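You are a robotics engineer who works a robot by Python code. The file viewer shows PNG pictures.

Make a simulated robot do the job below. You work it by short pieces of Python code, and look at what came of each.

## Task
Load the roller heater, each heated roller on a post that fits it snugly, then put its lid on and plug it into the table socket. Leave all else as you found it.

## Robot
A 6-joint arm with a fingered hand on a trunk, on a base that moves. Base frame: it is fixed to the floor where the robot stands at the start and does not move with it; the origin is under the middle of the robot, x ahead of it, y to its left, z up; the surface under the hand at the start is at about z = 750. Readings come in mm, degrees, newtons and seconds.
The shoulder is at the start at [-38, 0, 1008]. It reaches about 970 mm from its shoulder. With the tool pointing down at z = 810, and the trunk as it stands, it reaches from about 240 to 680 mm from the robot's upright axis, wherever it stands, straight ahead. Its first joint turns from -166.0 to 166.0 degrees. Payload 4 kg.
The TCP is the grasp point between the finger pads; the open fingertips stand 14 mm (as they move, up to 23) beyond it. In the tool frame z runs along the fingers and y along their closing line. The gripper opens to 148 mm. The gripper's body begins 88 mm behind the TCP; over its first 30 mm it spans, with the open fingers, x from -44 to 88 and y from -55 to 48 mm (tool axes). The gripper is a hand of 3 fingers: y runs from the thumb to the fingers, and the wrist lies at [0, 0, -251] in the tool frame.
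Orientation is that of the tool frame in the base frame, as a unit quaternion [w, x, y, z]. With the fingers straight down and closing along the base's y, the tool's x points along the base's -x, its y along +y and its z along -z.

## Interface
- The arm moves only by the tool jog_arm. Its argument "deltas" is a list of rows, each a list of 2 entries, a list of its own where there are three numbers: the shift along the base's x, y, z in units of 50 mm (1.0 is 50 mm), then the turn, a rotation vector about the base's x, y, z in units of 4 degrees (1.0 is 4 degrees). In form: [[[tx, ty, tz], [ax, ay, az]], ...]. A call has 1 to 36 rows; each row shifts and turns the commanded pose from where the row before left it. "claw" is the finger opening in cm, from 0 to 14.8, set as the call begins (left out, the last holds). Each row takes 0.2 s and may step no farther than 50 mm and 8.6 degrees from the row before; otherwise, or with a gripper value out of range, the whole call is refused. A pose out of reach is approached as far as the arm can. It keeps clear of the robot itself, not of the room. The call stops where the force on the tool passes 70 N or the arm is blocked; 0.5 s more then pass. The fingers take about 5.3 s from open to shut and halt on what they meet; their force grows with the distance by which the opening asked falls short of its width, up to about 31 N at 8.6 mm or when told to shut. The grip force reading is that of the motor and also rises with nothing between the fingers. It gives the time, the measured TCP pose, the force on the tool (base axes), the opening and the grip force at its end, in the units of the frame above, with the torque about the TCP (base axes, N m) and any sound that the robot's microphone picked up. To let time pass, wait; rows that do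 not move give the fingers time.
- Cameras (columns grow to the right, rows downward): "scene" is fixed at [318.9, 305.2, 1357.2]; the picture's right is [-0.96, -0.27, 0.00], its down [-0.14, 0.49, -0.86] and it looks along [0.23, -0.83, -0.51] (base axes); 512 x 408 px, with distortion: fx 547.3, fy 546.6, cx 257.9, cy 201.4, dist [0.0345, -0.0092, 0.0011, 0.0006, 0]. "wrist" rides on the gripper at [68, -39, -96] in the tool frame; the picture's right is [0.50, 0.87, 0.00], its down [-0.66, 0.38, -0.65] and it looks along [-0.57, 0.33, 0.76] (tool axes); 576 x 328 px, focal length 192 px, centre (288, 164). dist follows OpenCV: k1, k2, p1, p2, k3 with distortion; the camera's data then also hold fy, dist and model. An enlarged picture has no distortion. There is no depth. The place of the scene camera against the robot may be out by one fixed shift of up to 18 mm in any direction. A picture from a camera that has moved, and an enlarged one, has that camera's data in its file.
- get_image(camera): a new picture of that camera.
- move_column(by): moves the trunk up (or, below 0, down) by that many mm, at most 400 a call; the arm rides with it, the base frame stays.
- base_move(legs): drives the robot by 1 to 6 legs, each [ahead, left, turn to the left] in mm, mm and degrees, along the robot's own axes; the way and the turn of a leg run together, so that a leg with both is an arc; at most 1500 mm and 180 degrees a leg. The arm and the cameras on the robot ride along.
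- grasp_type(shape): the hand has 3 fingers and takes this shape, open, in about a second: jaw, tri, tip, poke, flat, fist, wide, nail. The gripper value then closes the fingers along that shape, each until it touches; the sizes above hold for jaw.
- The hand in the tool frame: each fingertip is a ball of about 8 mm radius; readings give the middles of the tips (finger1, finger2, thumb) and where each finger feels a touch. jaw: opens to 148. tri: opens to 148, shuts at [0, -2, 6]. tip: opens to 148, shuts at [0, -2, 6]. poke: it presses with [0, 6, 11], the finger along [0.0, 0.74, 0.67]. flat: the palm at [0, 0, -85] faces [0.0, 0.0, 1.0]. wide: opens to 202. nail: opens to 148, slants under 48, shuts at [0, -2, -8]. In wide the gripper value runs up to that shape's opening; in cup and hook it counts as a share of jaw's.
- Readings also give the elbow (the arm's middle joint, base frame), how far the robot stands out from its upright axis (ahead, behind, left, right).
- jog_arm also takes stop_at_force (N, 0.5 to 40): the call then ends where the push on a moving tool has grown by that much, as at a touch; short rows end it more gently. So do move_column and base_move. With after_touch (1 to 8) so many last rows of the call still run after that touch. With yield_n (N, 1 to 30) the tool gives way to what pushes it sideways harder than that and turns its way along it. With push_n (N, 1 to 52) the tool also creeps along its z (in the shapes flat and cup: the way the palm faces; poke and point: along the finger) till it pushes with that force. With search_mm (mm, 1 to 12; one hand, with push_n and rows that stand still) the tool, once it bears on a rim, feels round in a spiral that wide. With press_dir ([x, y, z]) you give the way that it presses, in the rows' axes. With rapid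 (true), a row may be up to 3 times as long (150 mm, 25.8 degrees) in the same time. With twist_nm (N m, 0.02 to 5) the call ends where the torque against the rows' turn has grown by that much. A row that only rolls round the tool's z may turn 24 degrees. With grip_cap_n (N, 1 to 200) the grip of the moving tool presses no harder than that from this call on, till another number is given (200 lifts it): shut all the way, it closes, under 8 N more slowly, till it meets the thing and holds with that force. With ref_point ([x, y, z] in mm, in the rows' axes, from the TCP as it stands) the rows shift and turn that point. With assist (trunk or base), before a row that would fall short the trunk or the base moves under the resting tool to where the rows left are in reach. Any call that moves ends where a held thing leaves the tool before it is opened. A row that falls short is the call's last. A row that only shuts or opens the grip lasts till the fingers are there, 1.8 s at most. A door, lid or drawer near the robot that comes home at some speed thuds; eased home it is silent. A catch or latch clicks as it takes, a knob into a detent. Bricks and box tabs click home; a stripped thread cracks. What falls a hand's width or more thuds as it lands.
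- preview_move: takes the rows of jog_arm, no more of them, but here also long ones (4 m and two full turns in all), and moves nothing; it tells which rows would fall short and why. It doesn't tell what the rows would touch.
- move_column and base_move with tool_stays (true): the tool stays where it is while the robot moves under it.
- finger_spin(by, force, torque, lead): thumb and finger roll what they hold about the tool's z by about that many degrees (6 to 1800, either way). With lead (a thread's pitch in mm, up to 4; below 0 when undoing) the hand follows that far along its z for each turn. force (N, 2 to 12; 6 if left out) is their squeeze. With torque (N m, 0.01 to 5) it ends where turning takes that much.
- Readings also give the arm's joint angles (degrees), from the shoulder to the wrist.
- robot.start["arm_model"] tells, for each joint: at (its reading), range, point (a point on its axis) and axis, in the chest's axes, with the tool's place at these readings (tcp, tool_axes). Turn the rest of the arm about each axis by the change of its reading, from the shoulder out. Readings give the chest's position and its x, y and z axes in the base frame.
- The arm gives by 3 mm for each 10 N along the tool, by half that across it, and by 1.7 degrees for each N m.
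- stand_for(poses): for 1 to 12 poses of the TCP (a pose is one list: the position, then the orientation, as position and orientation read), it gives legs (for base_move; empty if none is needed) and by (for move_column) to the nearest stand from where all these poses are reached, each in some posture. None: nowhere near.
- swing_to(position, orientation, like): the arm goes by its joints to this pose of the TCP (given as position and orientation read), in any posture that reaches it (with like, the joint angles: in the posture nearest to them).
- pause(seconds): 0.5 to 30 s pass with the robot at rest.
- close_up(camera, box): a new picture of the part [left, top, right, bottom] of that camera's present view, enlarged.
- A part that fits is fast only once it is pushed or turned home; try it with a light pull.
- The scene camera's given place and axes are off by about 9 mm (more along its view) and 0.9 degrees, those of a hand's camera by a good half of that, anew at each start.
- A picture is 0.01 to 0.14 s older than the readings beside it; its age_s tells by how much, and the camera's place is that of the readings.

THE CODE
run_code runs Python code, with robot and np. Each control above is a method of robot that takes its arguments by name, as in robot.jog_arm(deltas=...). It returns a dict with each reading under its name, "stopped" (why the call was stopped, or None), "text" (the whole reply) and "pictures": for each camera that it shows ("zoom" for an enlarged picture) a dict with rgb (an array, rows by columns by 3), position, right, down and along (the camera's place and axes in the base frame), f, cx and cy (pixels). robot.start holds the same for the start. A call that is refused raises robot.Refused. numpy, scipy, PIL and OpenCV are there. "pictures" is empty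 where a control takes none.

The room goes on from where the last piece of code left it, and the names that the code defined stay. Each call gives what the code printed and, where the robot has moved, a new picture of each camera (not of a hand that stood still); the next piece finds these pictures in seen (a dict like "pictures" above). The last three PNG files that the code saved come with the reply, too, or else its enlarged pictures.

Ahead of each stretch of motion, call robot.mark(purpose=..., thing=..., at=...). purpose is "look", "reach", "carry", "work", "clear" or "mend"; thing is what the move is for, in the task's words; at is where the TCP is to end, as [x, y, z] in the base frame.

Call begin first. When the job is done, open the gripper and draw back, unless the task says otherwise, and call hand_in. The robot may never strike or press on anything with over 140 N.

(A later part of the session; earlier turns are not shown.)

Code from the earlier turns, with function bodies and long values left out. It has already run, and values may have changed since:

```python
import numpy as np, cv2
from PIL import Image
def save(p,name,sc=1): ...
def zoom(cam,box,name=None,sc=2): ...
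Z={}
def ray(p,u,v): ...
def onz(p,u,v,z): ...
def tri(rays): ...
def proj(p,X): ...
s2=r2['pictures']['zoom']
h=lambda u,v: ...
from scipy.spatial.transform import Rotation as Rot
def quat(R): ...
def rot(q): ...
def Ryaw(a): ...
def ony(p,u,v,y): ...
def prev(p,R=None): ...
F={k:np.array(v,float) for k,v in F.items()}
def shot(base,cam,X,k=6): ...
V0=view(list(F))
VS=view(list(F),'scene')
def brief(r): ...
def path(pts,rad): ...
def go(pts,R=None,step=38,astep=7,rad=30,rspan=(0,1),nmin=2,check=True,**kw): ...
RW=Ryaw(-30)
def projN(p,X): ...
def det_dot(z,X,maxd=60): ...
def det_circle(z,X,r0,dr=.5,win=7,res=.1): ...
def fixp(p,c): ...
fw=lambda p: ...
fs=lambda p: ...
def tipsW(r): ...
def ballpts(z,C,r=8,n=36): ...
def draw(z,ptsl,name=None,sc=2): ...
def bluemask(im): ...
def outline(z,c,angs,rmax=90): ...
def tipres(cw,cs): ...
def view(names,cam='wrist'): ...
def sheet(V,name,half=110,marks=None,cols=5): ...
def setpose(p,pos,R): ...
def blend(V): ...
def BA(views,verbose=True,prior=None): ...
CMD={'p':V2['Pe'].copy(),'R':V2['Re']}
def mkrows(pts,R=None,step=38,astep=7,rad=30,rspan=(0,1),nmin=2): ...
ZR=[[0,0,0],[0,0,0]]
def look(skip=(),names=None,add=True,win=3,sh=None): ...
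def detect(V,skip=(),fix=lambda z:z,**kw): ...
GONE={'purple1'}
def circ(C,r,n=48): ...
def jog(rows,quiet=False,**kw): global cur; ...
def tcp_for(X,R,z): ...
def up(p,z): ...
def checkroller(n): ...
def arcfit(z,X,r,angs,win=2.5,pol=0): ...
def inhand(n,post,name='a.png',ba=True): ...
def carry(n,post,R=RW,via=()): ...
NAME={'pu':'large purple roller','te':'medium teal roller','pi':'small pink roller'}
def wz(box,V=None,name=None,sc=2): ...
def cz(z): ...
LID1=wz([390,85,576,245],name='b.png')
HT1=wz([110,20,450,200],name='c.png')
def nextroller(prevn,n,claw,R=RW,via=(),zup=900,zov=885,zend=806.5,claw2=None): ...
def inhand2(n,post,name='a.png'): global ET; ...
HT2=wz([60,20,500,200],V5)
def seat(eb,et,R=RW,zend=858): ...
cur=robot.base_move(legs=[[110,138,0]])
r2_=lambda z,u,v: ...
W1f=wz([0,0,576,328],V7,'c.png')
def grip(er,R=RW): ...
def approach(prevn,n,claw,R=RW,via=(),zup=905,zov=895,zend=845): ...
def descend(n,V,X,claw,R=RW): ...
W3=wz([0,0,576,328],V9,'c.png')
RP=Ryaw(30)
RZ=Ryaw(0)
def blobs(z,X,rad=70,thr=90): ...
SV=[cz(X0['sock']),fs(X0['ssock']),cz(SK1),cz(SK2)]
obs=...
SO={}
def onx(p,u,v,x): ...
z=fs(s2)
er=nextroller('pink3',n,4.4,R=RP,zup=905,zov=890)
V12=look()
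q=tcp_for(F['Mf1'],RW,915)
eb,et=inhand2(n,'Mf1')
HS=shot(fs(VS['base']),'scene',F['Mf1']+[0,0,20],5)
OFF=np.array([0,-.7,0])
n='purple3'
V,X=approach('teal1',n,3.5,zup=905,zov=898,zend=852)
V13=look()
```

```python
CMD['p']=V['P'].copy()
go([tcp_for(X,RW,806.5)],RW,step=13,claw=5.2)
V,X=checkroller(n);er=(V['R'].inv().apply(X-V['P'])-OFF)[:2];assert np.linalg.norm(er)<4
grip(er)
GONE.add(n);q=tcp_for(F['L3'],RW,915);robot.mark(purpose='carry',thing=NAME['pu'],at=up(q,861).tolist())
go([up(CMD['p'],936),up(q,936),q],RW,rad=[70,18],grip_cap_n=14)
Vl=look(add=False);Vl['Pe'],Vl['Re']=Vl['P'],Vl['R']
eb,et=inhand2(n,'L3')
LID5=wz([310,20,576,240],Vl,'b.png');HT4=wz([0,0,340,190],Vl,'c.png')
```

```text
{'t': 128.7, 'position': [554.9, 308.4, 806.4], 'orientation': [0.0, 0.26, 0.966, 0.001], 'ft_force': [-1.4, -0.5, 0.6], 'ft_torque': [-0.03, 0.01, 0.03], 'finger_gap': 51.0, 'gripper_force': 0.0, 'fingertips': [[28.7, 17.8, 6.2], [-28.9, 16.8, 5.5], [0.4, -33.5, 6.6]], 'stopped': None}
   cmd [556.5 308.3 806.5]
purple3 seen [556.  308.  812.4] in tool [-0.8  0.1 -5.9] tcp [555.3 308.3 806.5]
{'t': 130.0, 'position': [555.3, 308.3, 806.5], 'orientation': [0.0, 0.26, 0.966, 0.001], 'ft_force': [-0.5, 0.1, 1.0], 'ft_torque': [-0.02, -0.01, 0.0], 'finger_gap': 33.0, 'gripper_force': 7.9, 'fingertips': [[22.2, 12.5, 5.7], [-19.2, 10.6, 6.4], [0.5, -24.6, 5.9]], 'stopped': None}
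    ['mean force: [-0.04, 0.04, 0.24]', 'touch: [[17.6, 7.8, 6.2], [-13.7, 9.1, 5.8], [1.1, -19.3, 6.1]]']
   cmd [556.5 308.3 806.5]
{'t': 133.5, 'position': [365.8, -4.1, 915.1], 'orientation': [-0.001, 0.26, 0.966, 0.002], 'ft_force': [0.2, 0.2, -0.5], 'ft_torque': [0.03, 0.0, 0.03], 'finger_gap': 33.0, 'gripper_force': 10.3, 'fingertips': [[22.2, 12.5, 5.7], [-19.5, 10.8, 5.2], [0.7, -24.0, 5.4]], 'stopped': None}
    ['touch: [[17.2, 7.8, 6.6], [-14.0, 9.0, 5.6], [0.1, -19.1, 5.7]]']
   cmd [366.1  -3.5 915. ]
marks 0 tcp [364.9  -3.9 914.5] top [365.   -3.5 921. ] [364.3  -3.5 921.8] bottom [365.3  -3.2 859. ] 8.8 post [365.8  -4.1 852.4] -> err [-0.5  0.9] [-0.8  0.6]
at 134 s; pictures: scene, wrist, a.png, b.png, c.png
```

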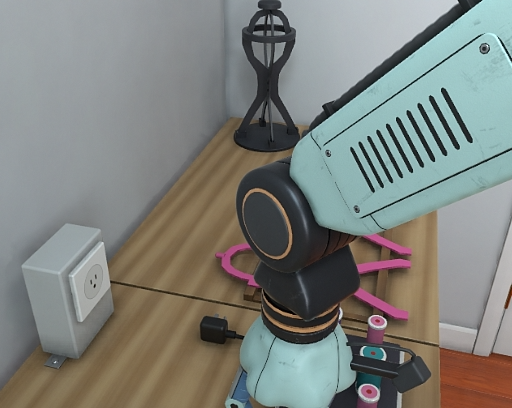

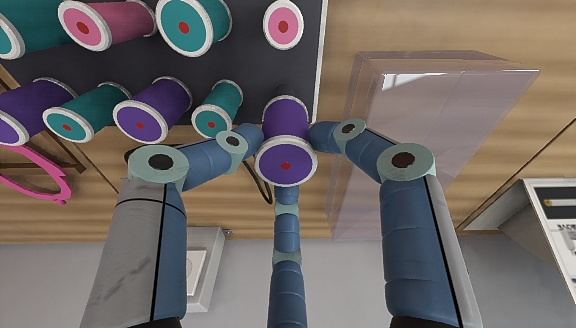

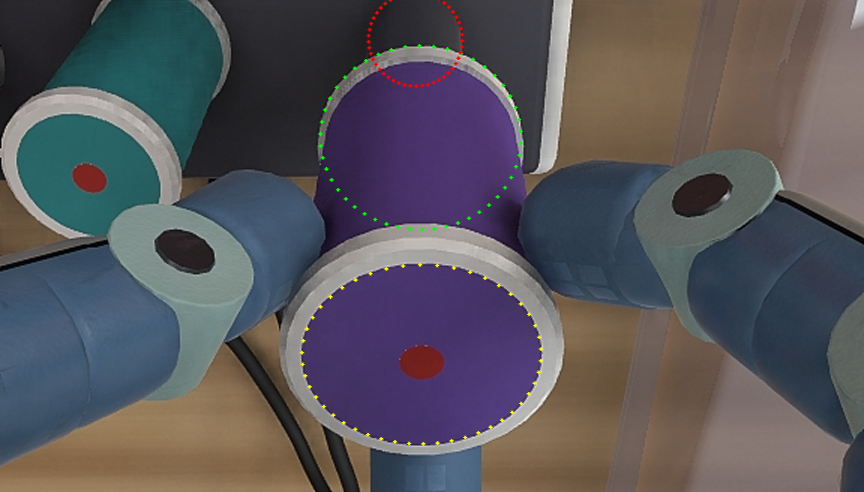

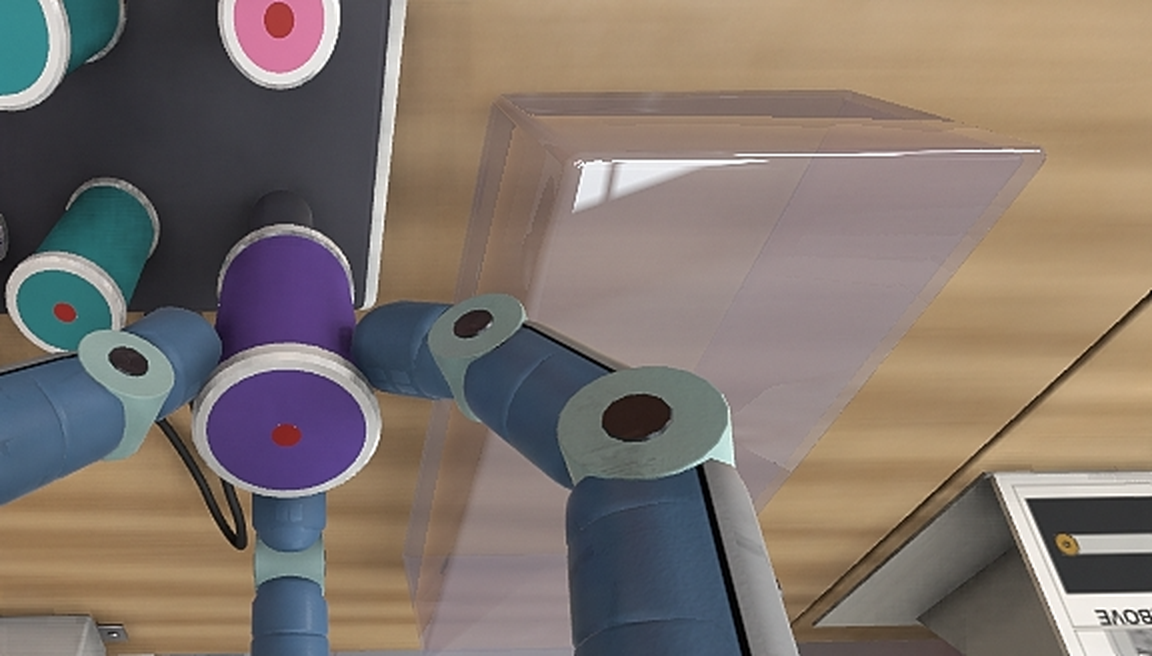

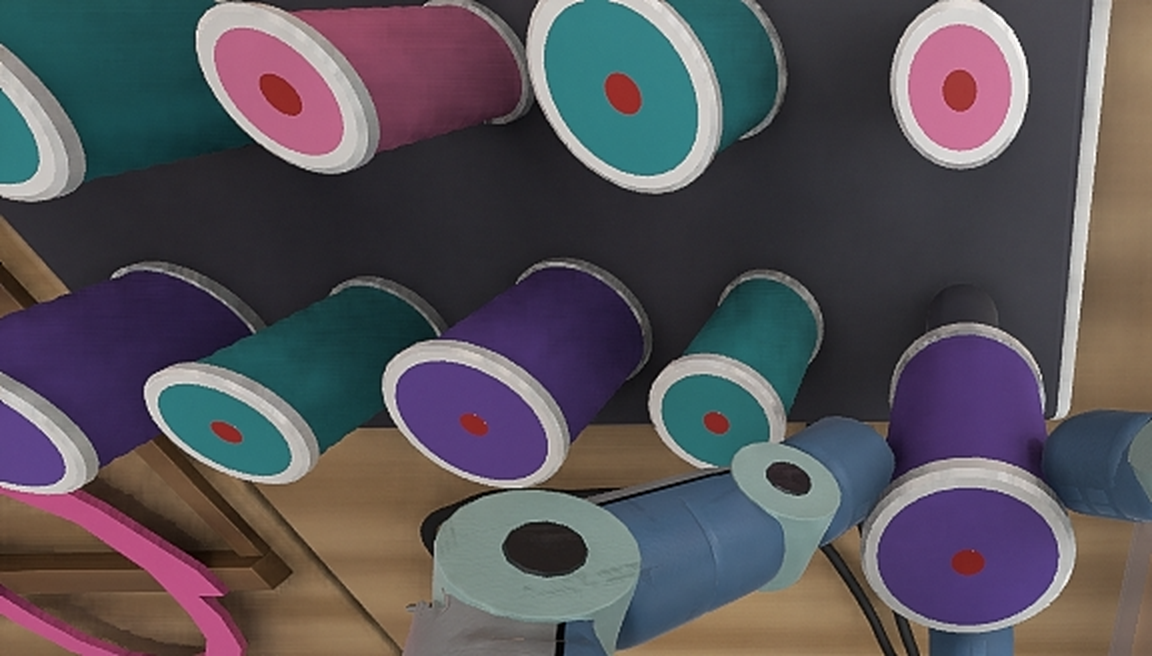

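```python
z=cz(HT4)
for k in ('S2','Mf2','S3','Mb1','L2','Mb2'):
    X=up(F[k],868.6);print(k,onz(z,*det_dot(z,X,30),868.6)-X)
seat(eb,et);GONE.add('L3')
def boxpts(C,size,yaw=0,z0=0,z1=0,stepmm=6,Rm=None):
    a,b=size[0]/2,size[1]/2;P=[]
    cs=[(-a,-b),(a,-b),(a,b),(-a,b)]
    for i in range(4):
        p,q=np.array(cs[i]),np.array(cs[(i+1)%4]);n=max(2,int(np.linalg.norm(q-p)/stepmm))
        for t in np.linspace(0,1,n,endpoint=False):
            for zz in {z0,z1}:P.append([*(p+t*(q-p)),zz])
        for zz in np.arange(z0,z1,stepmm):P.append([*p,zz])
    return Rot.from_euler('z',yaw,degrees=True).apply(np.array(P))+[C[0],C[1],0]
def front(z,P): P=np.array(P);return P[(P-z['position'])@z['along']>20]
LC=np.array([489.5,152.2]);HC=(F['S1']+F['L3'])[:2]/2;print(HC,F['L1'],F['L3'])
def ov(zz,Ms,name=None,sc=2):
    z=cz(zz) if 'V' in zz else zz
    return draw(zz,[projN(z,front(z,M)) for M in Ms],name,sc)
ML=[boxpts(LC,(304,144),0,750.5,831.5),boxpts(LC,(78,18),0,831.5,857,3)]
Image.fromarray(np.vstack([ov(LID5,ML),ov(LID1,ML)])).save('a.png')
Image.fromarray(np.vstack([ov(W3,ML),ov(W1f,ML)])).save('b.png')
MH=[boxpts(HC,(132,292),0,807,807),boxpts(HC,(144,304),0,750.5,799)]
Image.fromarray(np.vstack([ov(HT1,MH),ov(HT2,MH)])).save('c.png')
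```

```text
S2 [-0.1 -0.1  0. ]
Mf2 [0.1 0.2 0. ]
S3 [-0.1  0.8  0. ]
Mb1 [ 1.  -0.7  0. ]
L2 [-0.2  0.   0. ]
Mb2 [ 0.2 -0.9  0. ]
{'t': 136.8, 'position': [365.9, -4.4, 859.2], 'orientation': [-0.001, 0.26, 0.966, 0.001], 'ft_force': [0.0, 0.4, 1.5], 'ft_torque': [-0.02, 0.01, -0.03], 'finger_gap': 33.3, 'gripper_force': 11.8, 'fingertips': [[22.0, 11.4, 5.8], [-19.5, 10.8, 5.2], [0.0, -23.8, 4.5]], 'stopped': "stopped in row 14: the force on the tool changed by as much as was asked; the commanded pose now lies on the row's line, as far along as the tool got"}
    ['touch: [[18.6, 7.8, 5.2], [-14.1, 9.4, 4.9], [1.0, -19.2, 5.0]]', "stopped in row 14: the force on the tool changed by as much as was asked; the commanded pose now lies on the row's line, as far along as the tool got"]
   cmd [366.8  -4.3 859.1]
[ 333.7 -120.2] [ 365.7 -236.4  852.4] [365.8  -4.1 852.4]
at 137 s; pictures: scene, wrist, a.png, b.png, c.png
```

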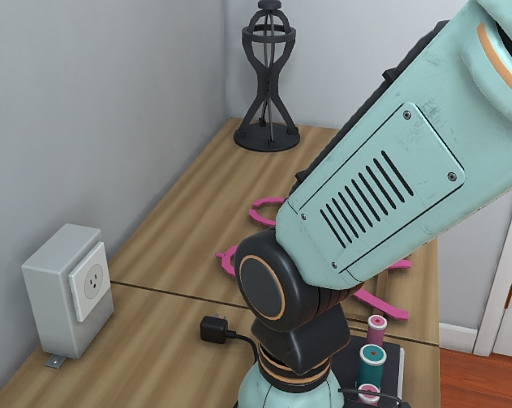

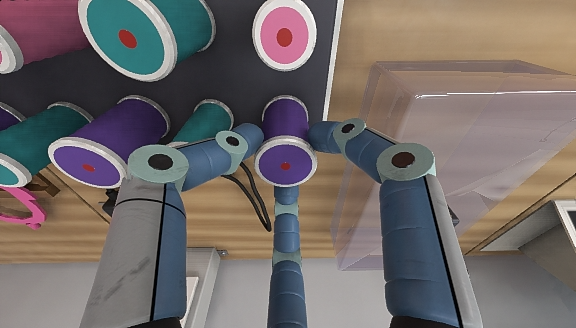

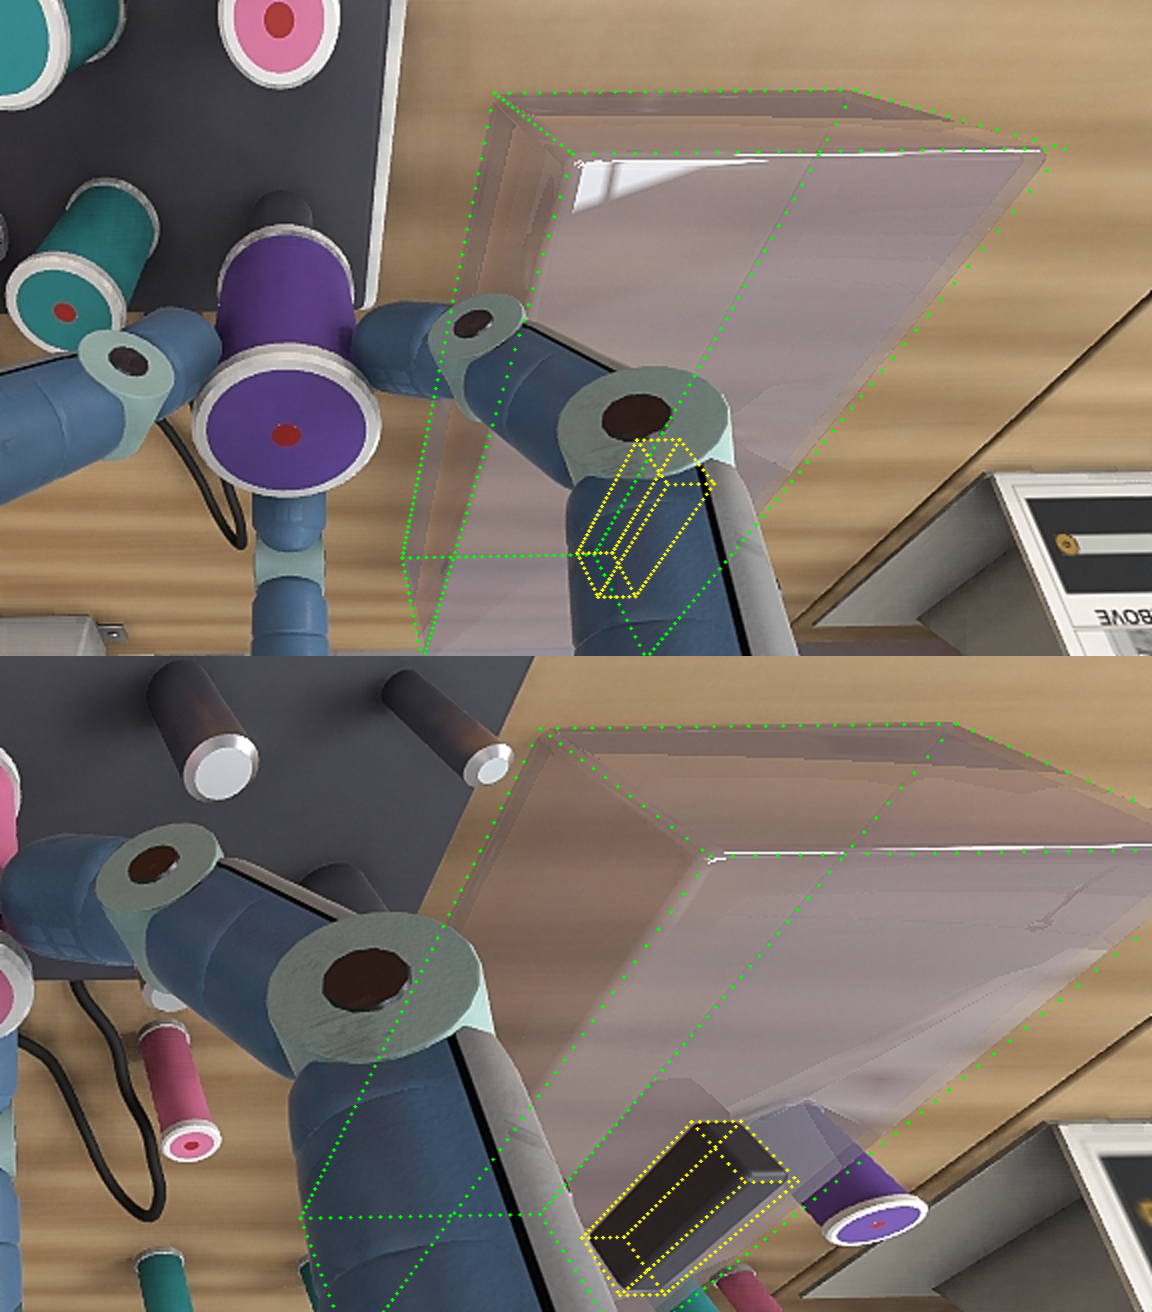

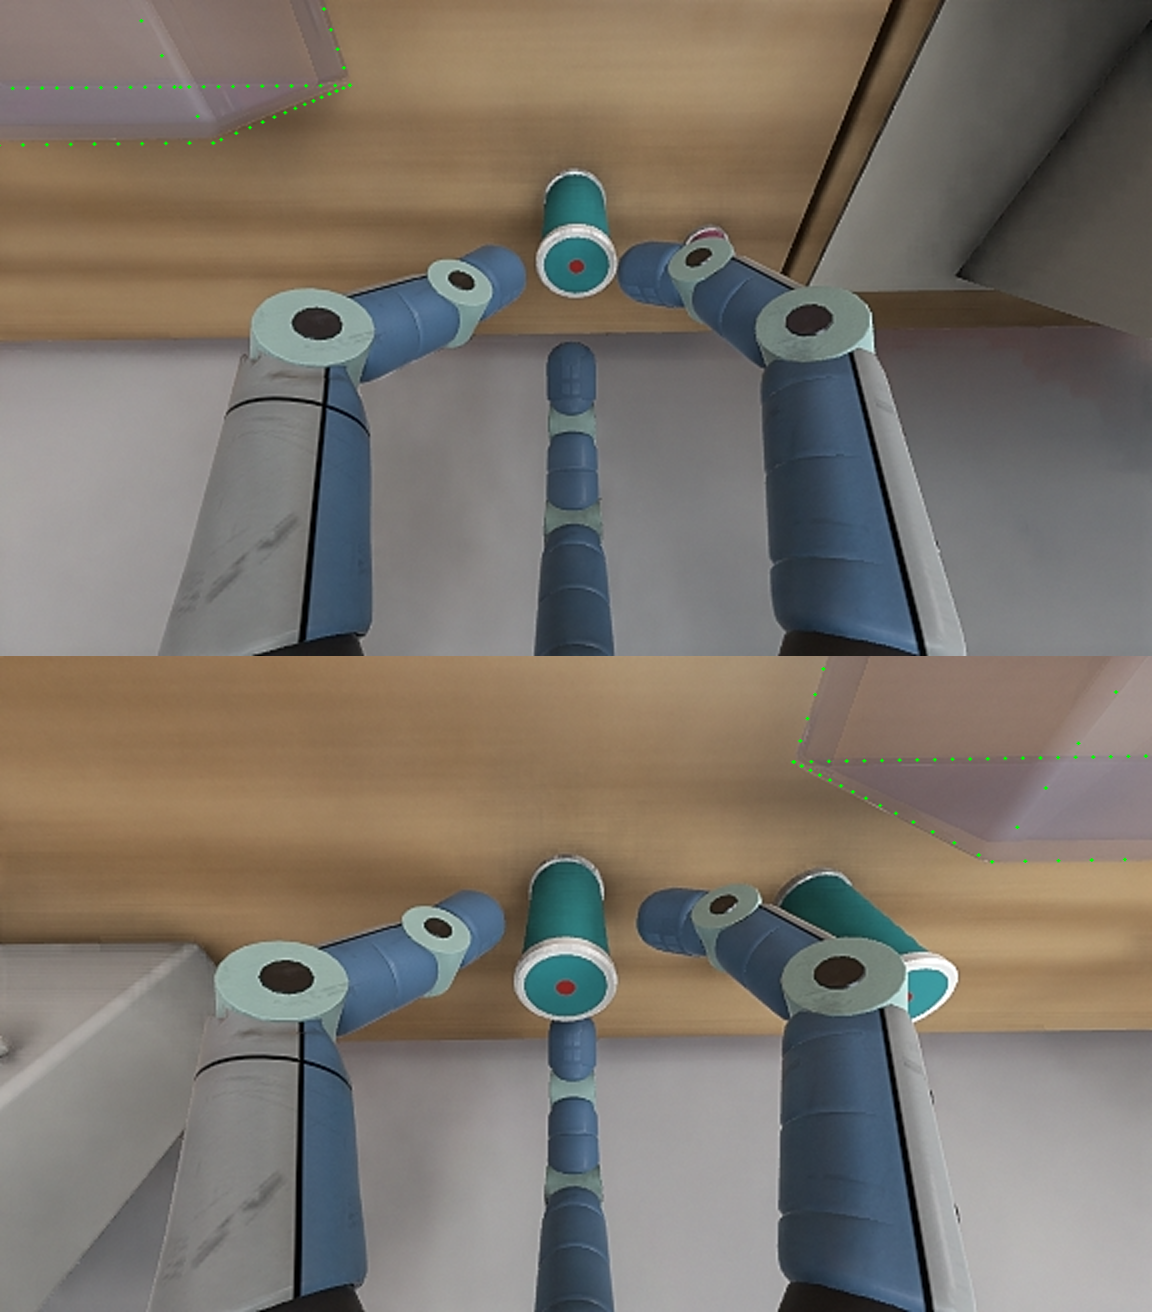

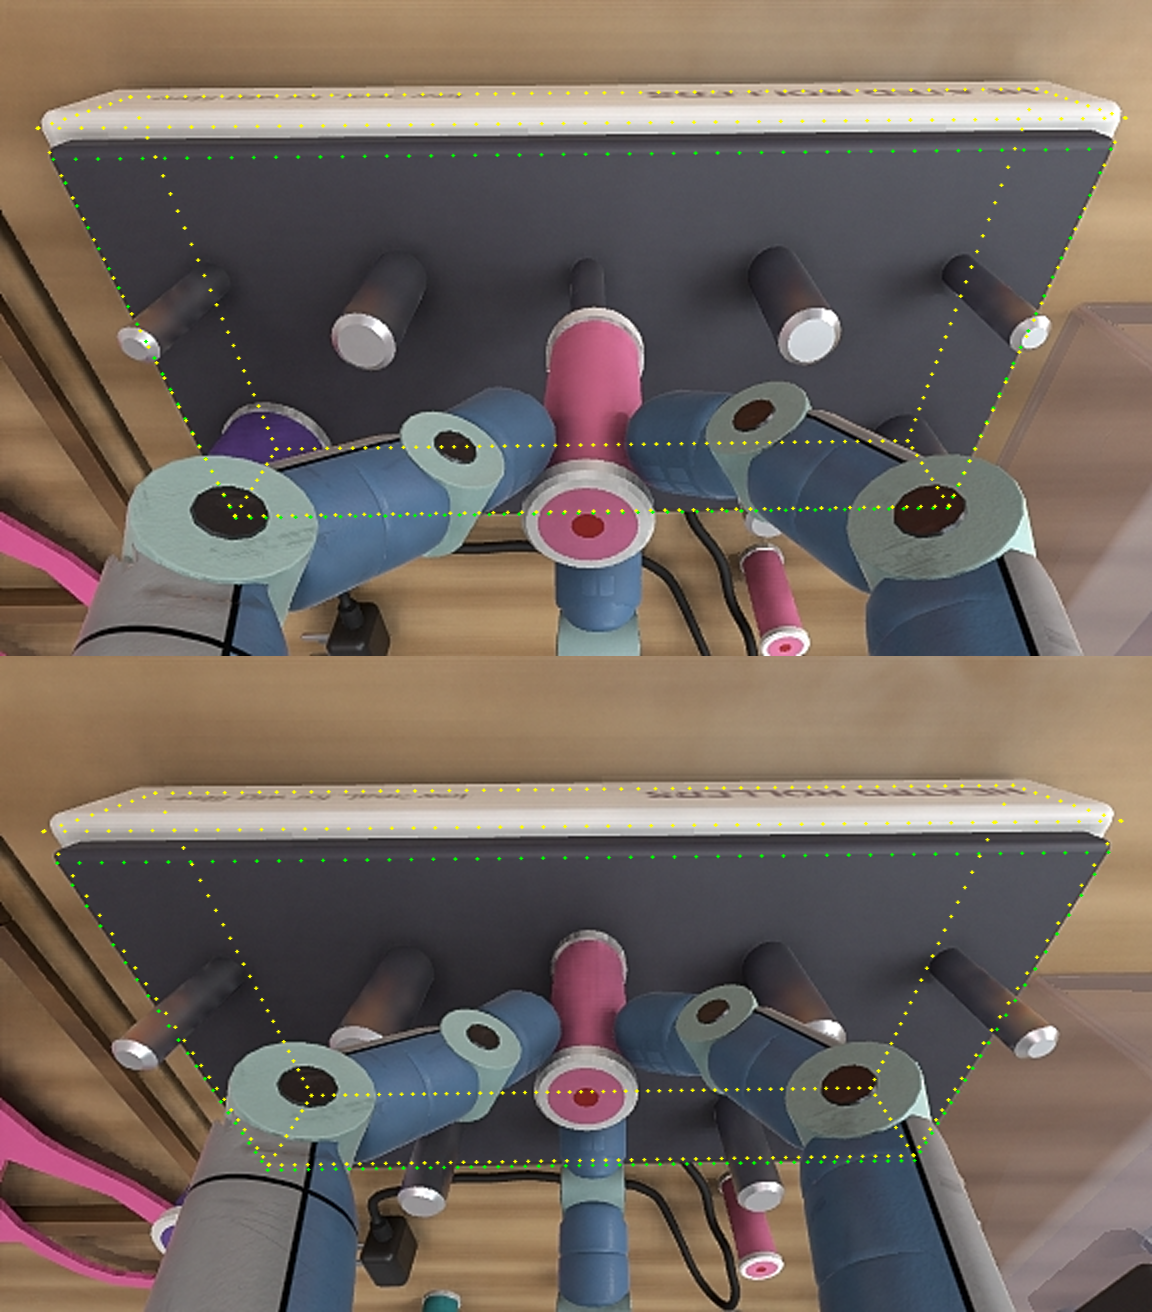

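```python
robot.mark(purpose='clear',thing=NAME['pu'],at=up(CMD['p'],900).tolist())
jog([ZR],claw=4.8,grip_cap_n=8)
Vq=look(add=False);zq=wz([238,130,334,200],Vq);z=cz(zq);X=up(F['L3'],868.6);print('L3 roller',onz(z,*det_dot(z,X,60),868.6)-X)
p=np.array([489.3,152.2+5.5,851]);robot.mark(purpose='reach',thing='lid of the roller heater',at=p.tolist())
CMD['p']=CMD['p']+[-.8,0,0]
go([up(CMD['p'],902),up(p,902),p],RZ,rad=[15,25],rspan=(.15,.8))
V14=look(add=False);G1=wz([150,40,426,250],V14);ov(G1,ML,'a.png');
```

```text
{'t': 137.8, 'position': [365.8, -4.4, 858.9], 'orientation': [-0.001, 0.26, 0.966, 0.002], 'ft_force': [-0.3, -0.1, 0.9], 'ft_torque': [0.0, 0.02, -0.03], 'finger_gap': 49.5, 'gripper_force': 0.0, 'fingertips': [[28.1, 16.1, 6.3], [-28.3, 15.5, 5.7], [0.3, -31.6, 5.8]], 'stopped': None}
    ['mean force: [0.19, 0.3, 0.67]']
   cmd [366.8  -4.3 859.1]
L3 roller [-1.7 -0.1  0. ]
{'t': 140.2, 'position': [488.6, 156.2, 852.8], 'orientation': [-0.003, 0.003, 1.0, 0.0], 'ft_force': [-0.9, 0.2, 0.0], 'ft_torque': [0.0, 0.01, 0.01], 'finger_gap': 50.0, 'gripper_force': 0.1, 'fingertips': [[28.1, 16.1, 6.3], [-28.3, 15.5, 5.7], [0.3, -31.6, 5.8]], 'stopped': None}
   cmd [489.3 157.7 851. ]
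at 140 s; pictures: scene, wrist, a.png
```

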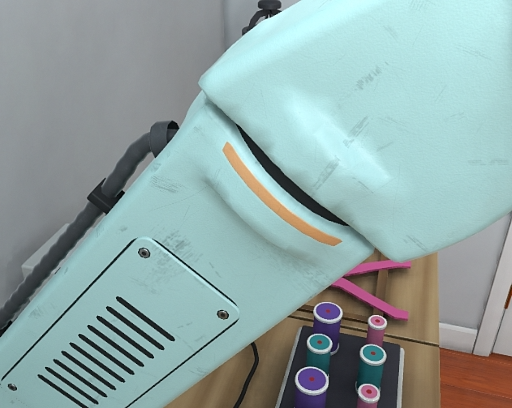

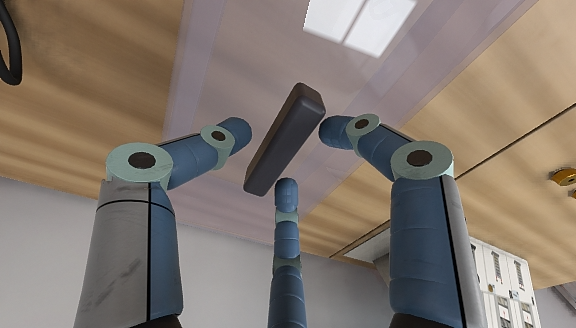

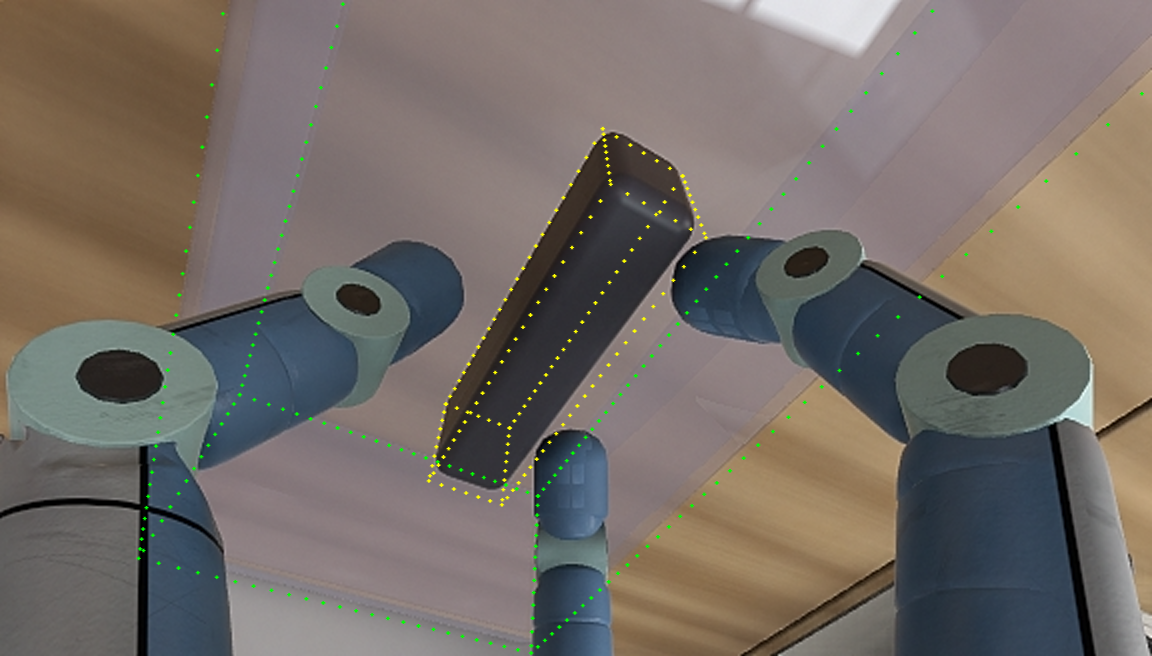

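```python
jog([[[0.01,.02,-.04],[0,0,0]]]+[ZR]*6,claw=0,grip_cap_n=25)
V15=look(add=False);G2=wz([150,40,426,250],V15);ov(G2,ML,'a.png');G2f=wz([0,0,576,328],V15);ov(G2f,ML,'b.png');print(V15['P'])
```

```text
{'t': 142.1, 'position': [490.7, 158.5, 851.1], 'orientation': [-0.002, 0.003, 1.0, 0.0], 'ft_force': [0.3, 0.8, 0.6], 'ft_torque': [0.02, 0.01, -0.01], 'finger_gap': 21.2, 'gripper_force': 0.2, 'fingertips': [[16.7, 9.4, 6.0], [-10.9, 8.1, 8.3], [-0.6, -22.7, 6.0]], 'stopped': None}
    ['mean force: [0.47, 0.36, 0.19]', 'touch: [-, [-10.8, 1.0, 7.7], [0.2, -16.5, 5.6]]']
   cmd [489.8 158.7 849. ]
[490.4 157.7 851.2]
at 142 s; pictures: scene, wrist, a.png, b.png
```

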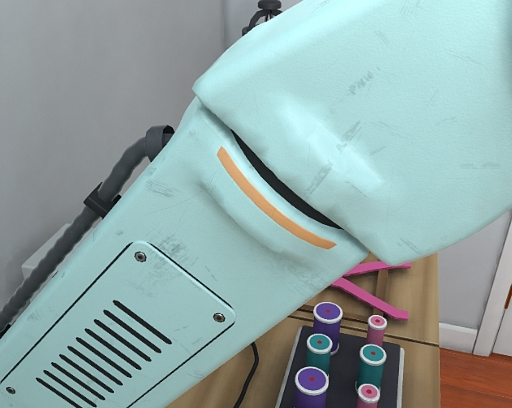

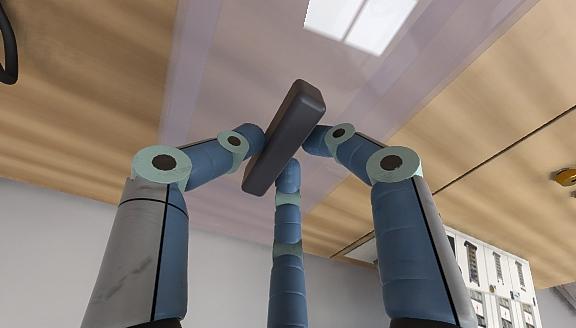

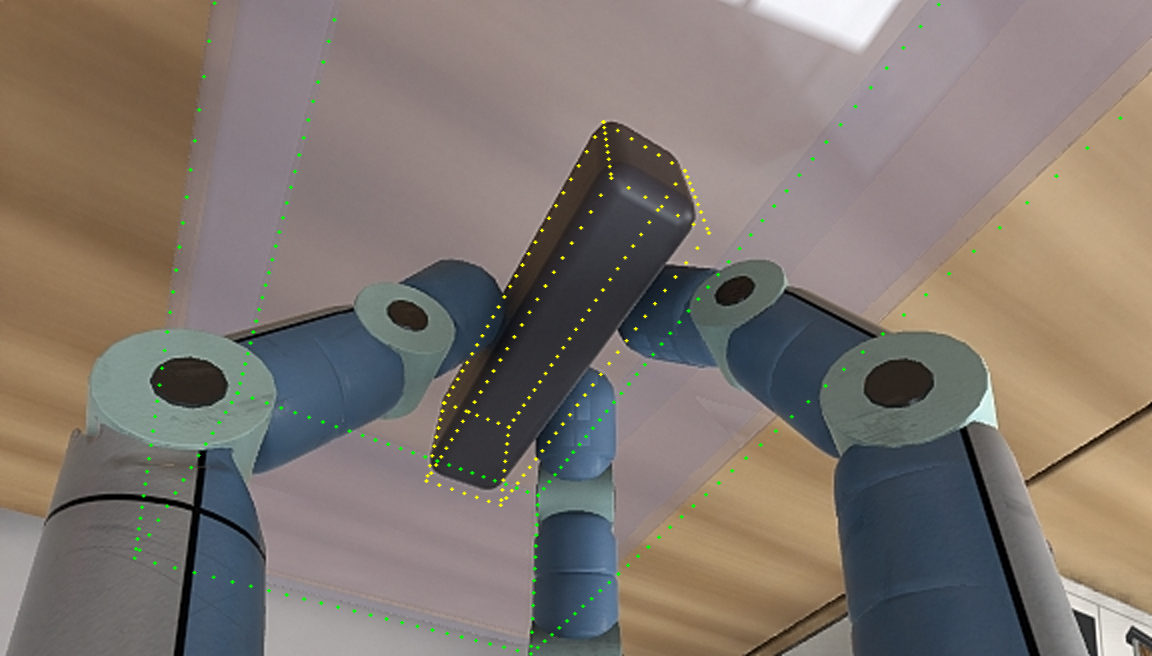

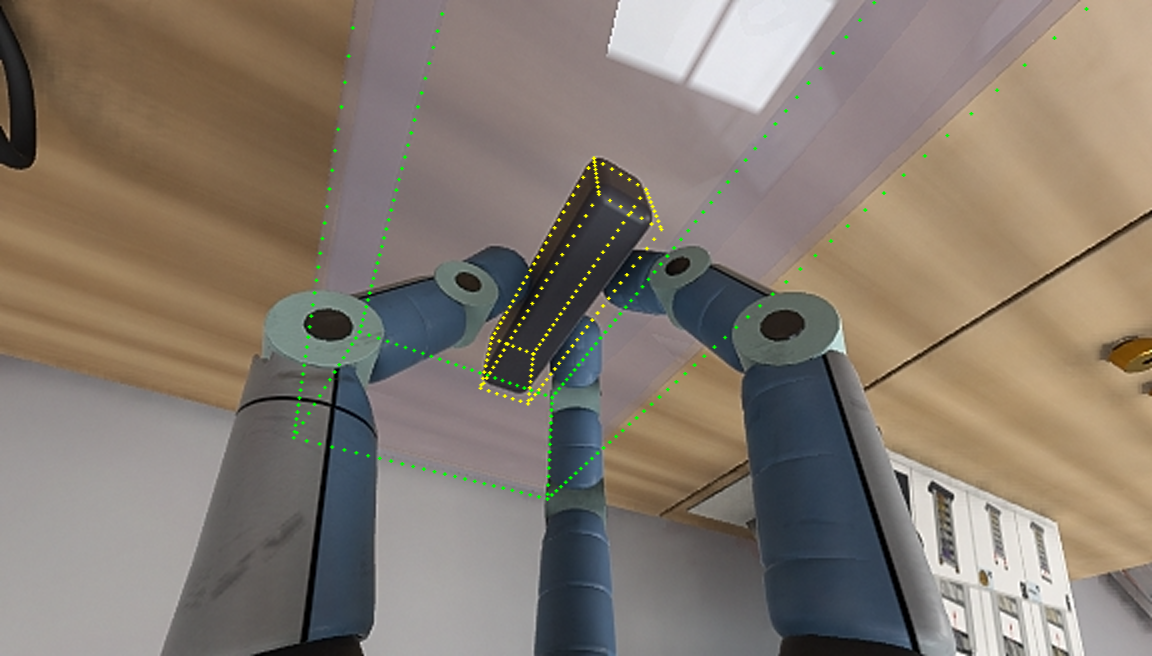

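```python
jog([ZR]*4,claw=0)
V15=look(add=False);G2=wz([150,40,426,250],V15);ov(G2,ML,'a.png');
```

```text
{'t': 143.2, 'position': [490.2, 158.3, 849.0], 'orientation': [-0.002, 0.003, 1.0, 0.0], 'ft_force': [-0.4, 0.3, -0.1], 'ft_torque': [0.0, -0.02, 0.02], 'finger_gap': 19.5, 'gripper_force': 24.5, 'fingertips': [[7.3, 6.3, 2.3], [-2.7, 6.1, 4.7], [0.6, -22.3, 5.2]], 'stopped': None}
    ['mean force: [0.04, 0.09, -0.04]', 'touch: [-, [-1.4, 3.6, 4.5], [-0.5, -16.7, 4.9]]']
   cmd [489.8 158.7 849. ]
at 143 s; pictures: scene, wrist, a.png
```

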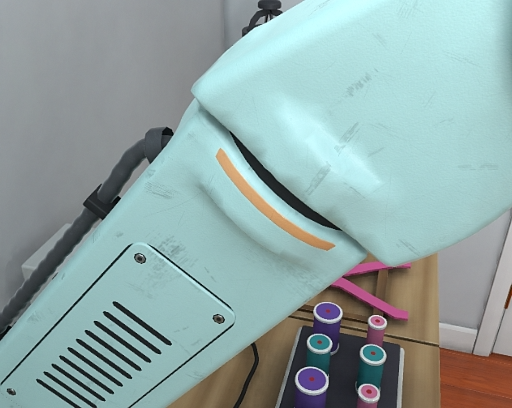

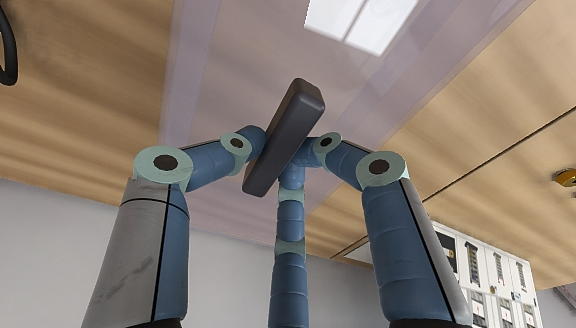

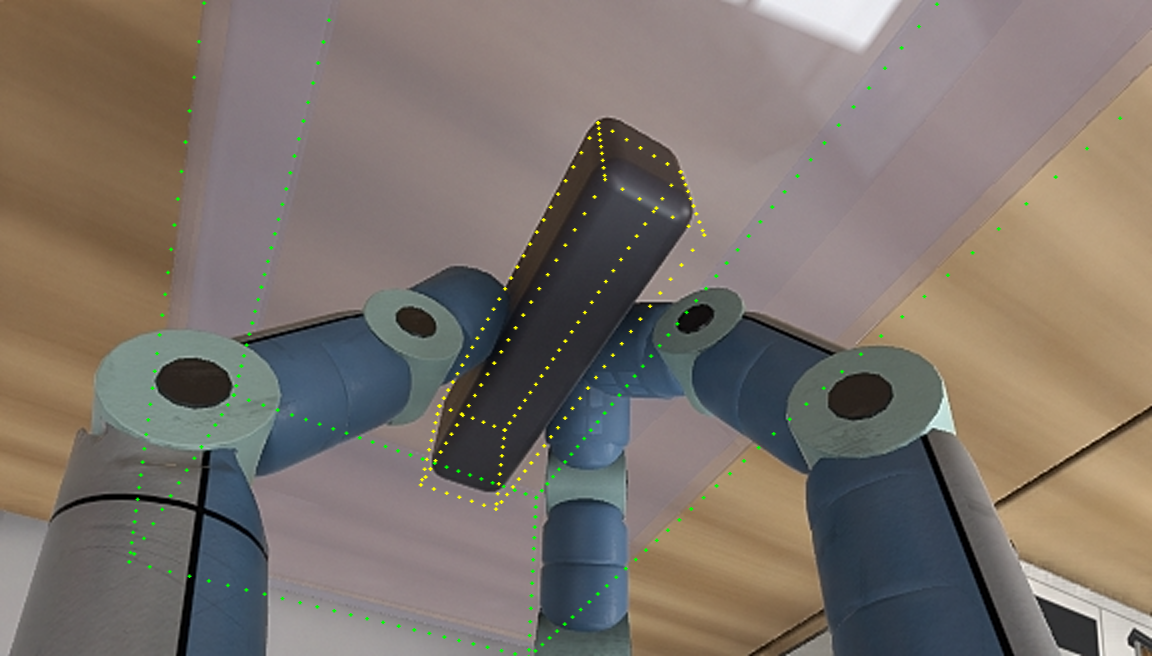

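```python
robot.mark(purpose='carry',thing='lid of the roller heater',at=[340,-121,898])
go([CMD['p']+[0,0,20]],RZ,step=8)
V16=look(add=False);G3=wz([150,40,426,250],V16);d=V16['P']-V15['P'];print(d)
ov(G3,[m+d for m in ML],'a.png');G3f=wz([0,0,576,328],V16);ov(G3f,[m+d for m in ML],'b.png');
```

```text
{'t': 144.2, 'position': [489.3, 159.1, 870.2], 'orientation': [-0.002, 0.003, 1.0, 0.0], 'ft_force': [-0.1, -1.1, -2.8], 'ft_torque': [0.04, 0.01, -0.02], 'finger_gap': 19.5, 'gripper_force': 24.9, 'fingertips': [[7.5, 6.1, 2.1], [-2.7, 6.1, 4.7], [0.6, -22.3, 5.2]], 'stopped': None}
    ['touch: [-, [-1.2, 2.9, 4.3], [0.3, -17.2, 5.1]]']
   cmd [489.8 158.7 869. ]
[-0.2  0.6 20. ]
at 144 s; pictures: scene, wrist, a.png, b.png
```

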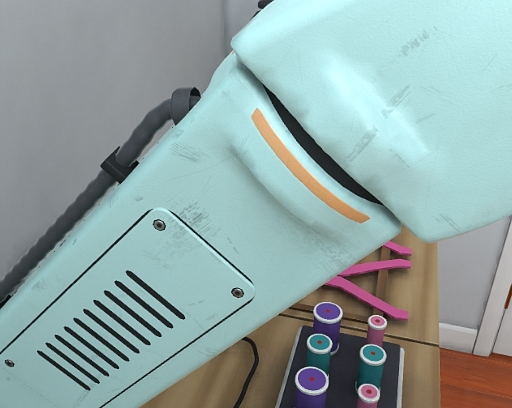

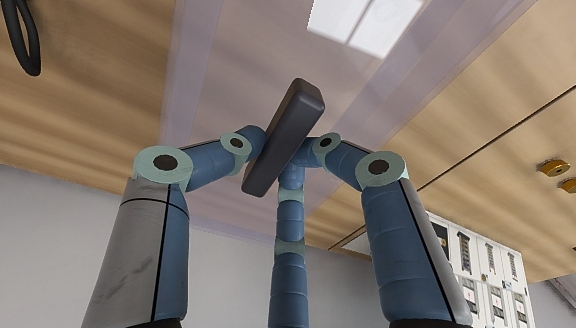

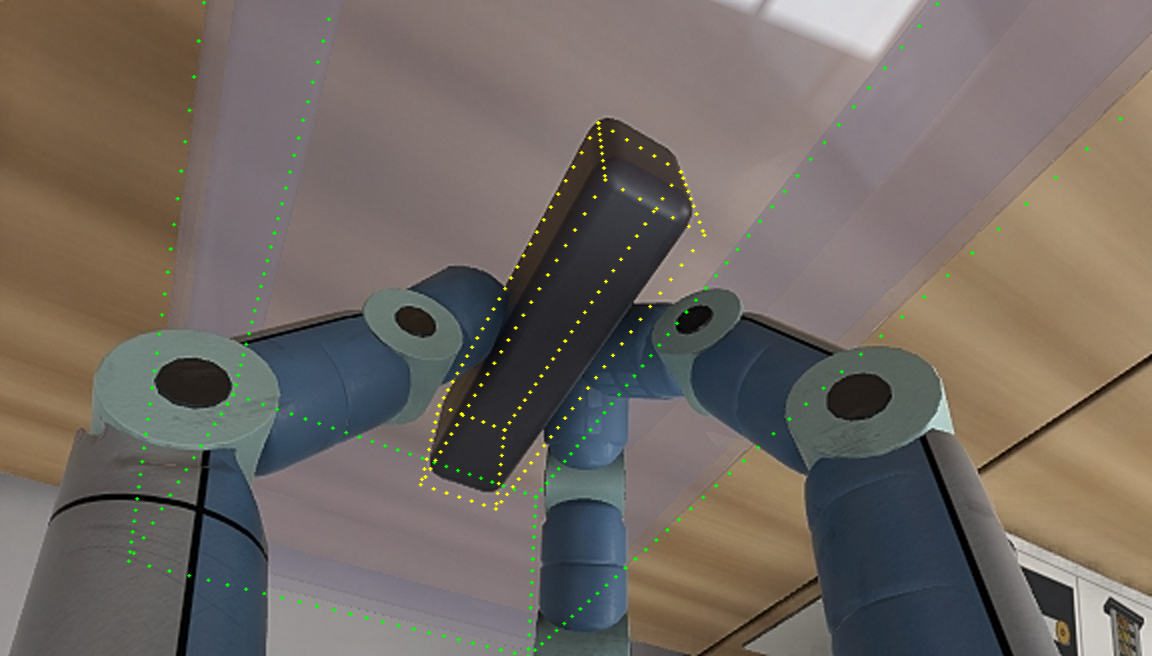

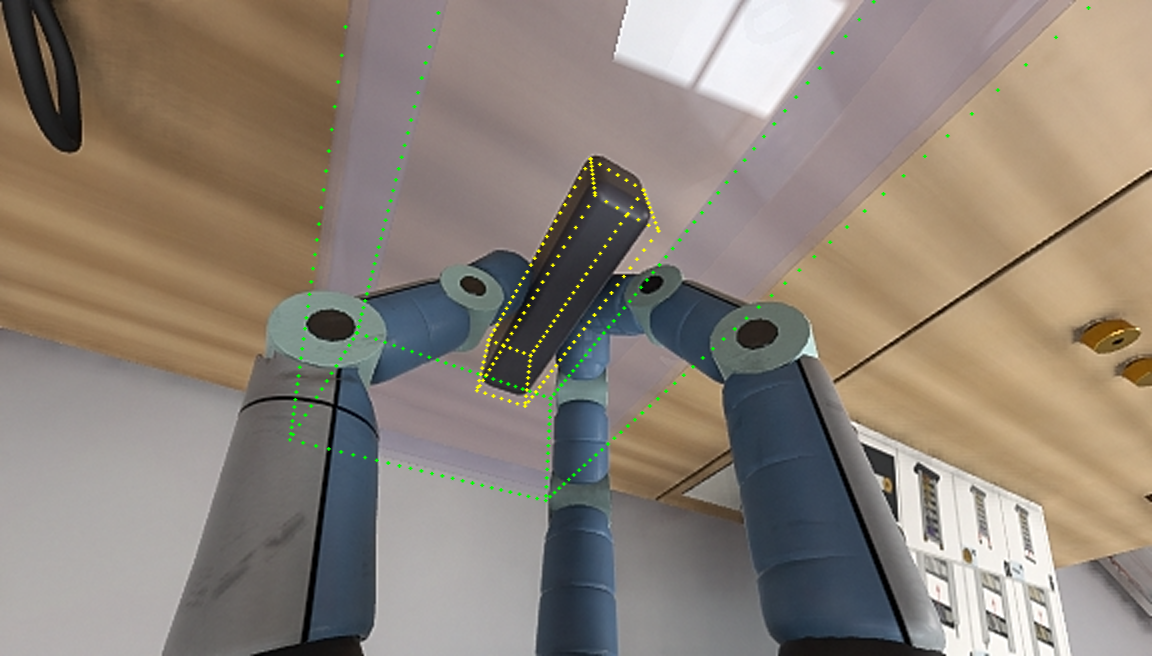

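```python
RL=Ryaw(-90);q=np.array([339.5,-121.2,974])
go([up(CMD['p'],988),up(q,988),q],RL,rad=[35,14],step=28,astep=6,rspan=(.2,.95))
V17=look(add=False);G4=wz([0,0,576,328],V17)
def lidpose(V): return lambda m:V['P']+(V['R']*V15['R'].inv()).apply(m-V15['P'])
MH=[boxpts(HC,(134,294),0,807,807)]
ov(G4,[lidpose(V17)(m) for m in ML]+MH,'a.png')
GS=zoom('scene',[255,235,435,408]);ov(fs(GS),[lidpose(V17)(m) for m in ML]+MH,'b.png');
```

```text
{'t': 149.1, 'position': [340.5, -121.3, 975.9], 'orientation': [0.0, 0.709, 0.705, 0.003], 'ft_force': [0.0, -0.2, -3.0], 'ft_torque': [-0.02, -0.02, 0.02], 'finger_gap': 18.9, 'gripper_force': 25.0, 'fingertips': [[6.8, 6.2, 2.0], [-4.5, 4.7, 6.0], [0.6, -22.3, 5.2]], 'stopped': None}
    ['touch: [[3.8, 3.1, 3.5], [-3.1, 2.1, 5.0], [0.5, -16.1, 5.3]]']
   cmd [ 339.5 -121.2  974. ]
at 149 s; pictures: scene, wrist, a.png, b.png
```

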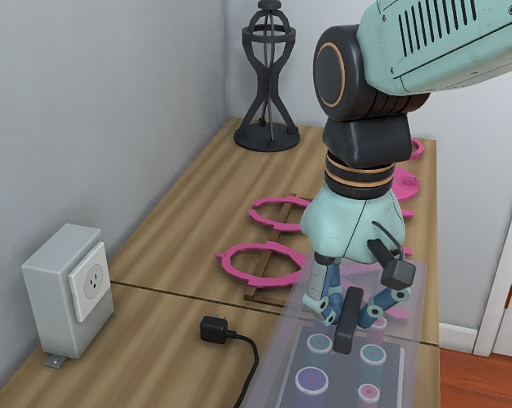

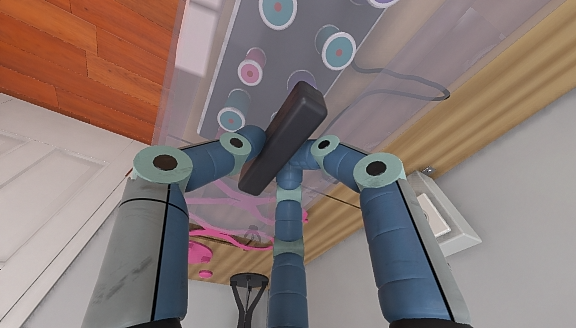

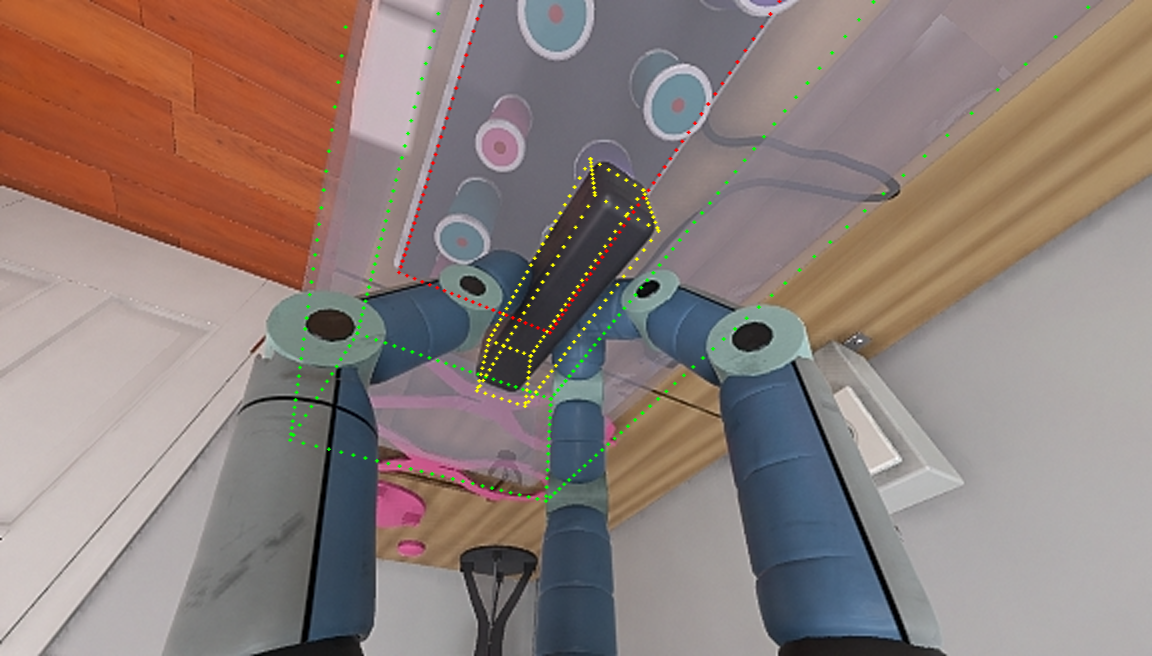

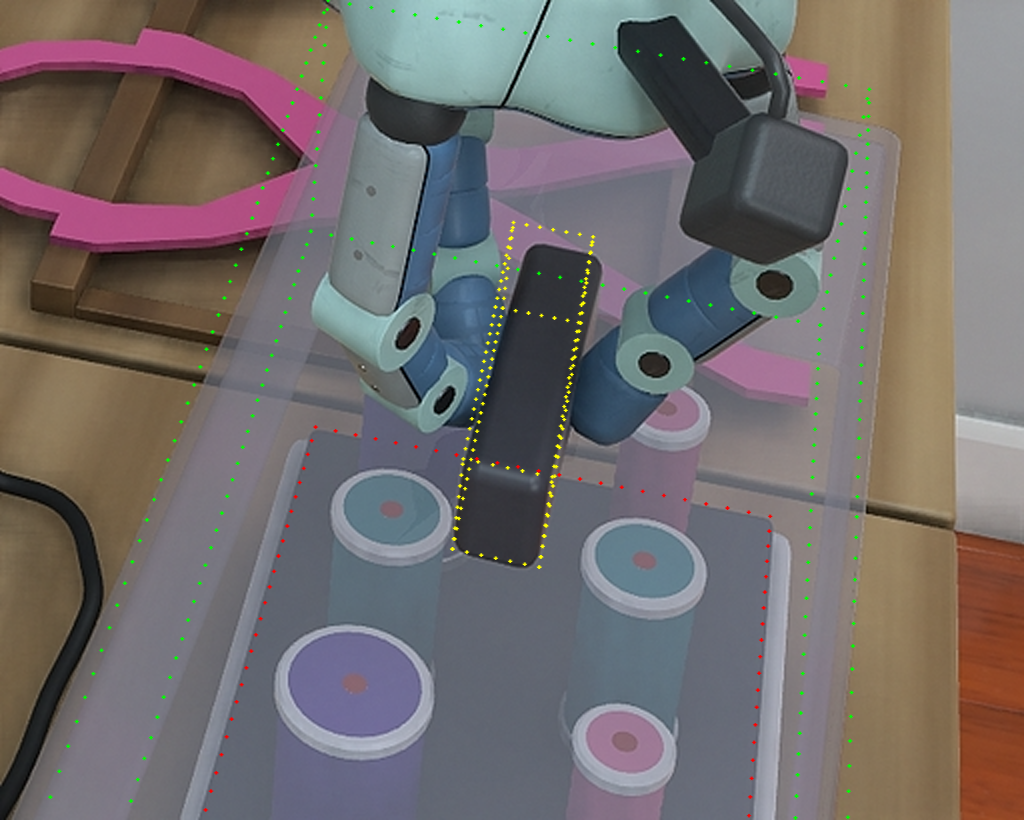

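```python
GS2=zoom('scene',[230,240,440,408]);save(GS2,'a.png',2.5)
G5=wz([130,0,576,254],V17);save(G5,'b.png',2.4)
```

```text
at 149 s; pictures: a.png, b.png
```

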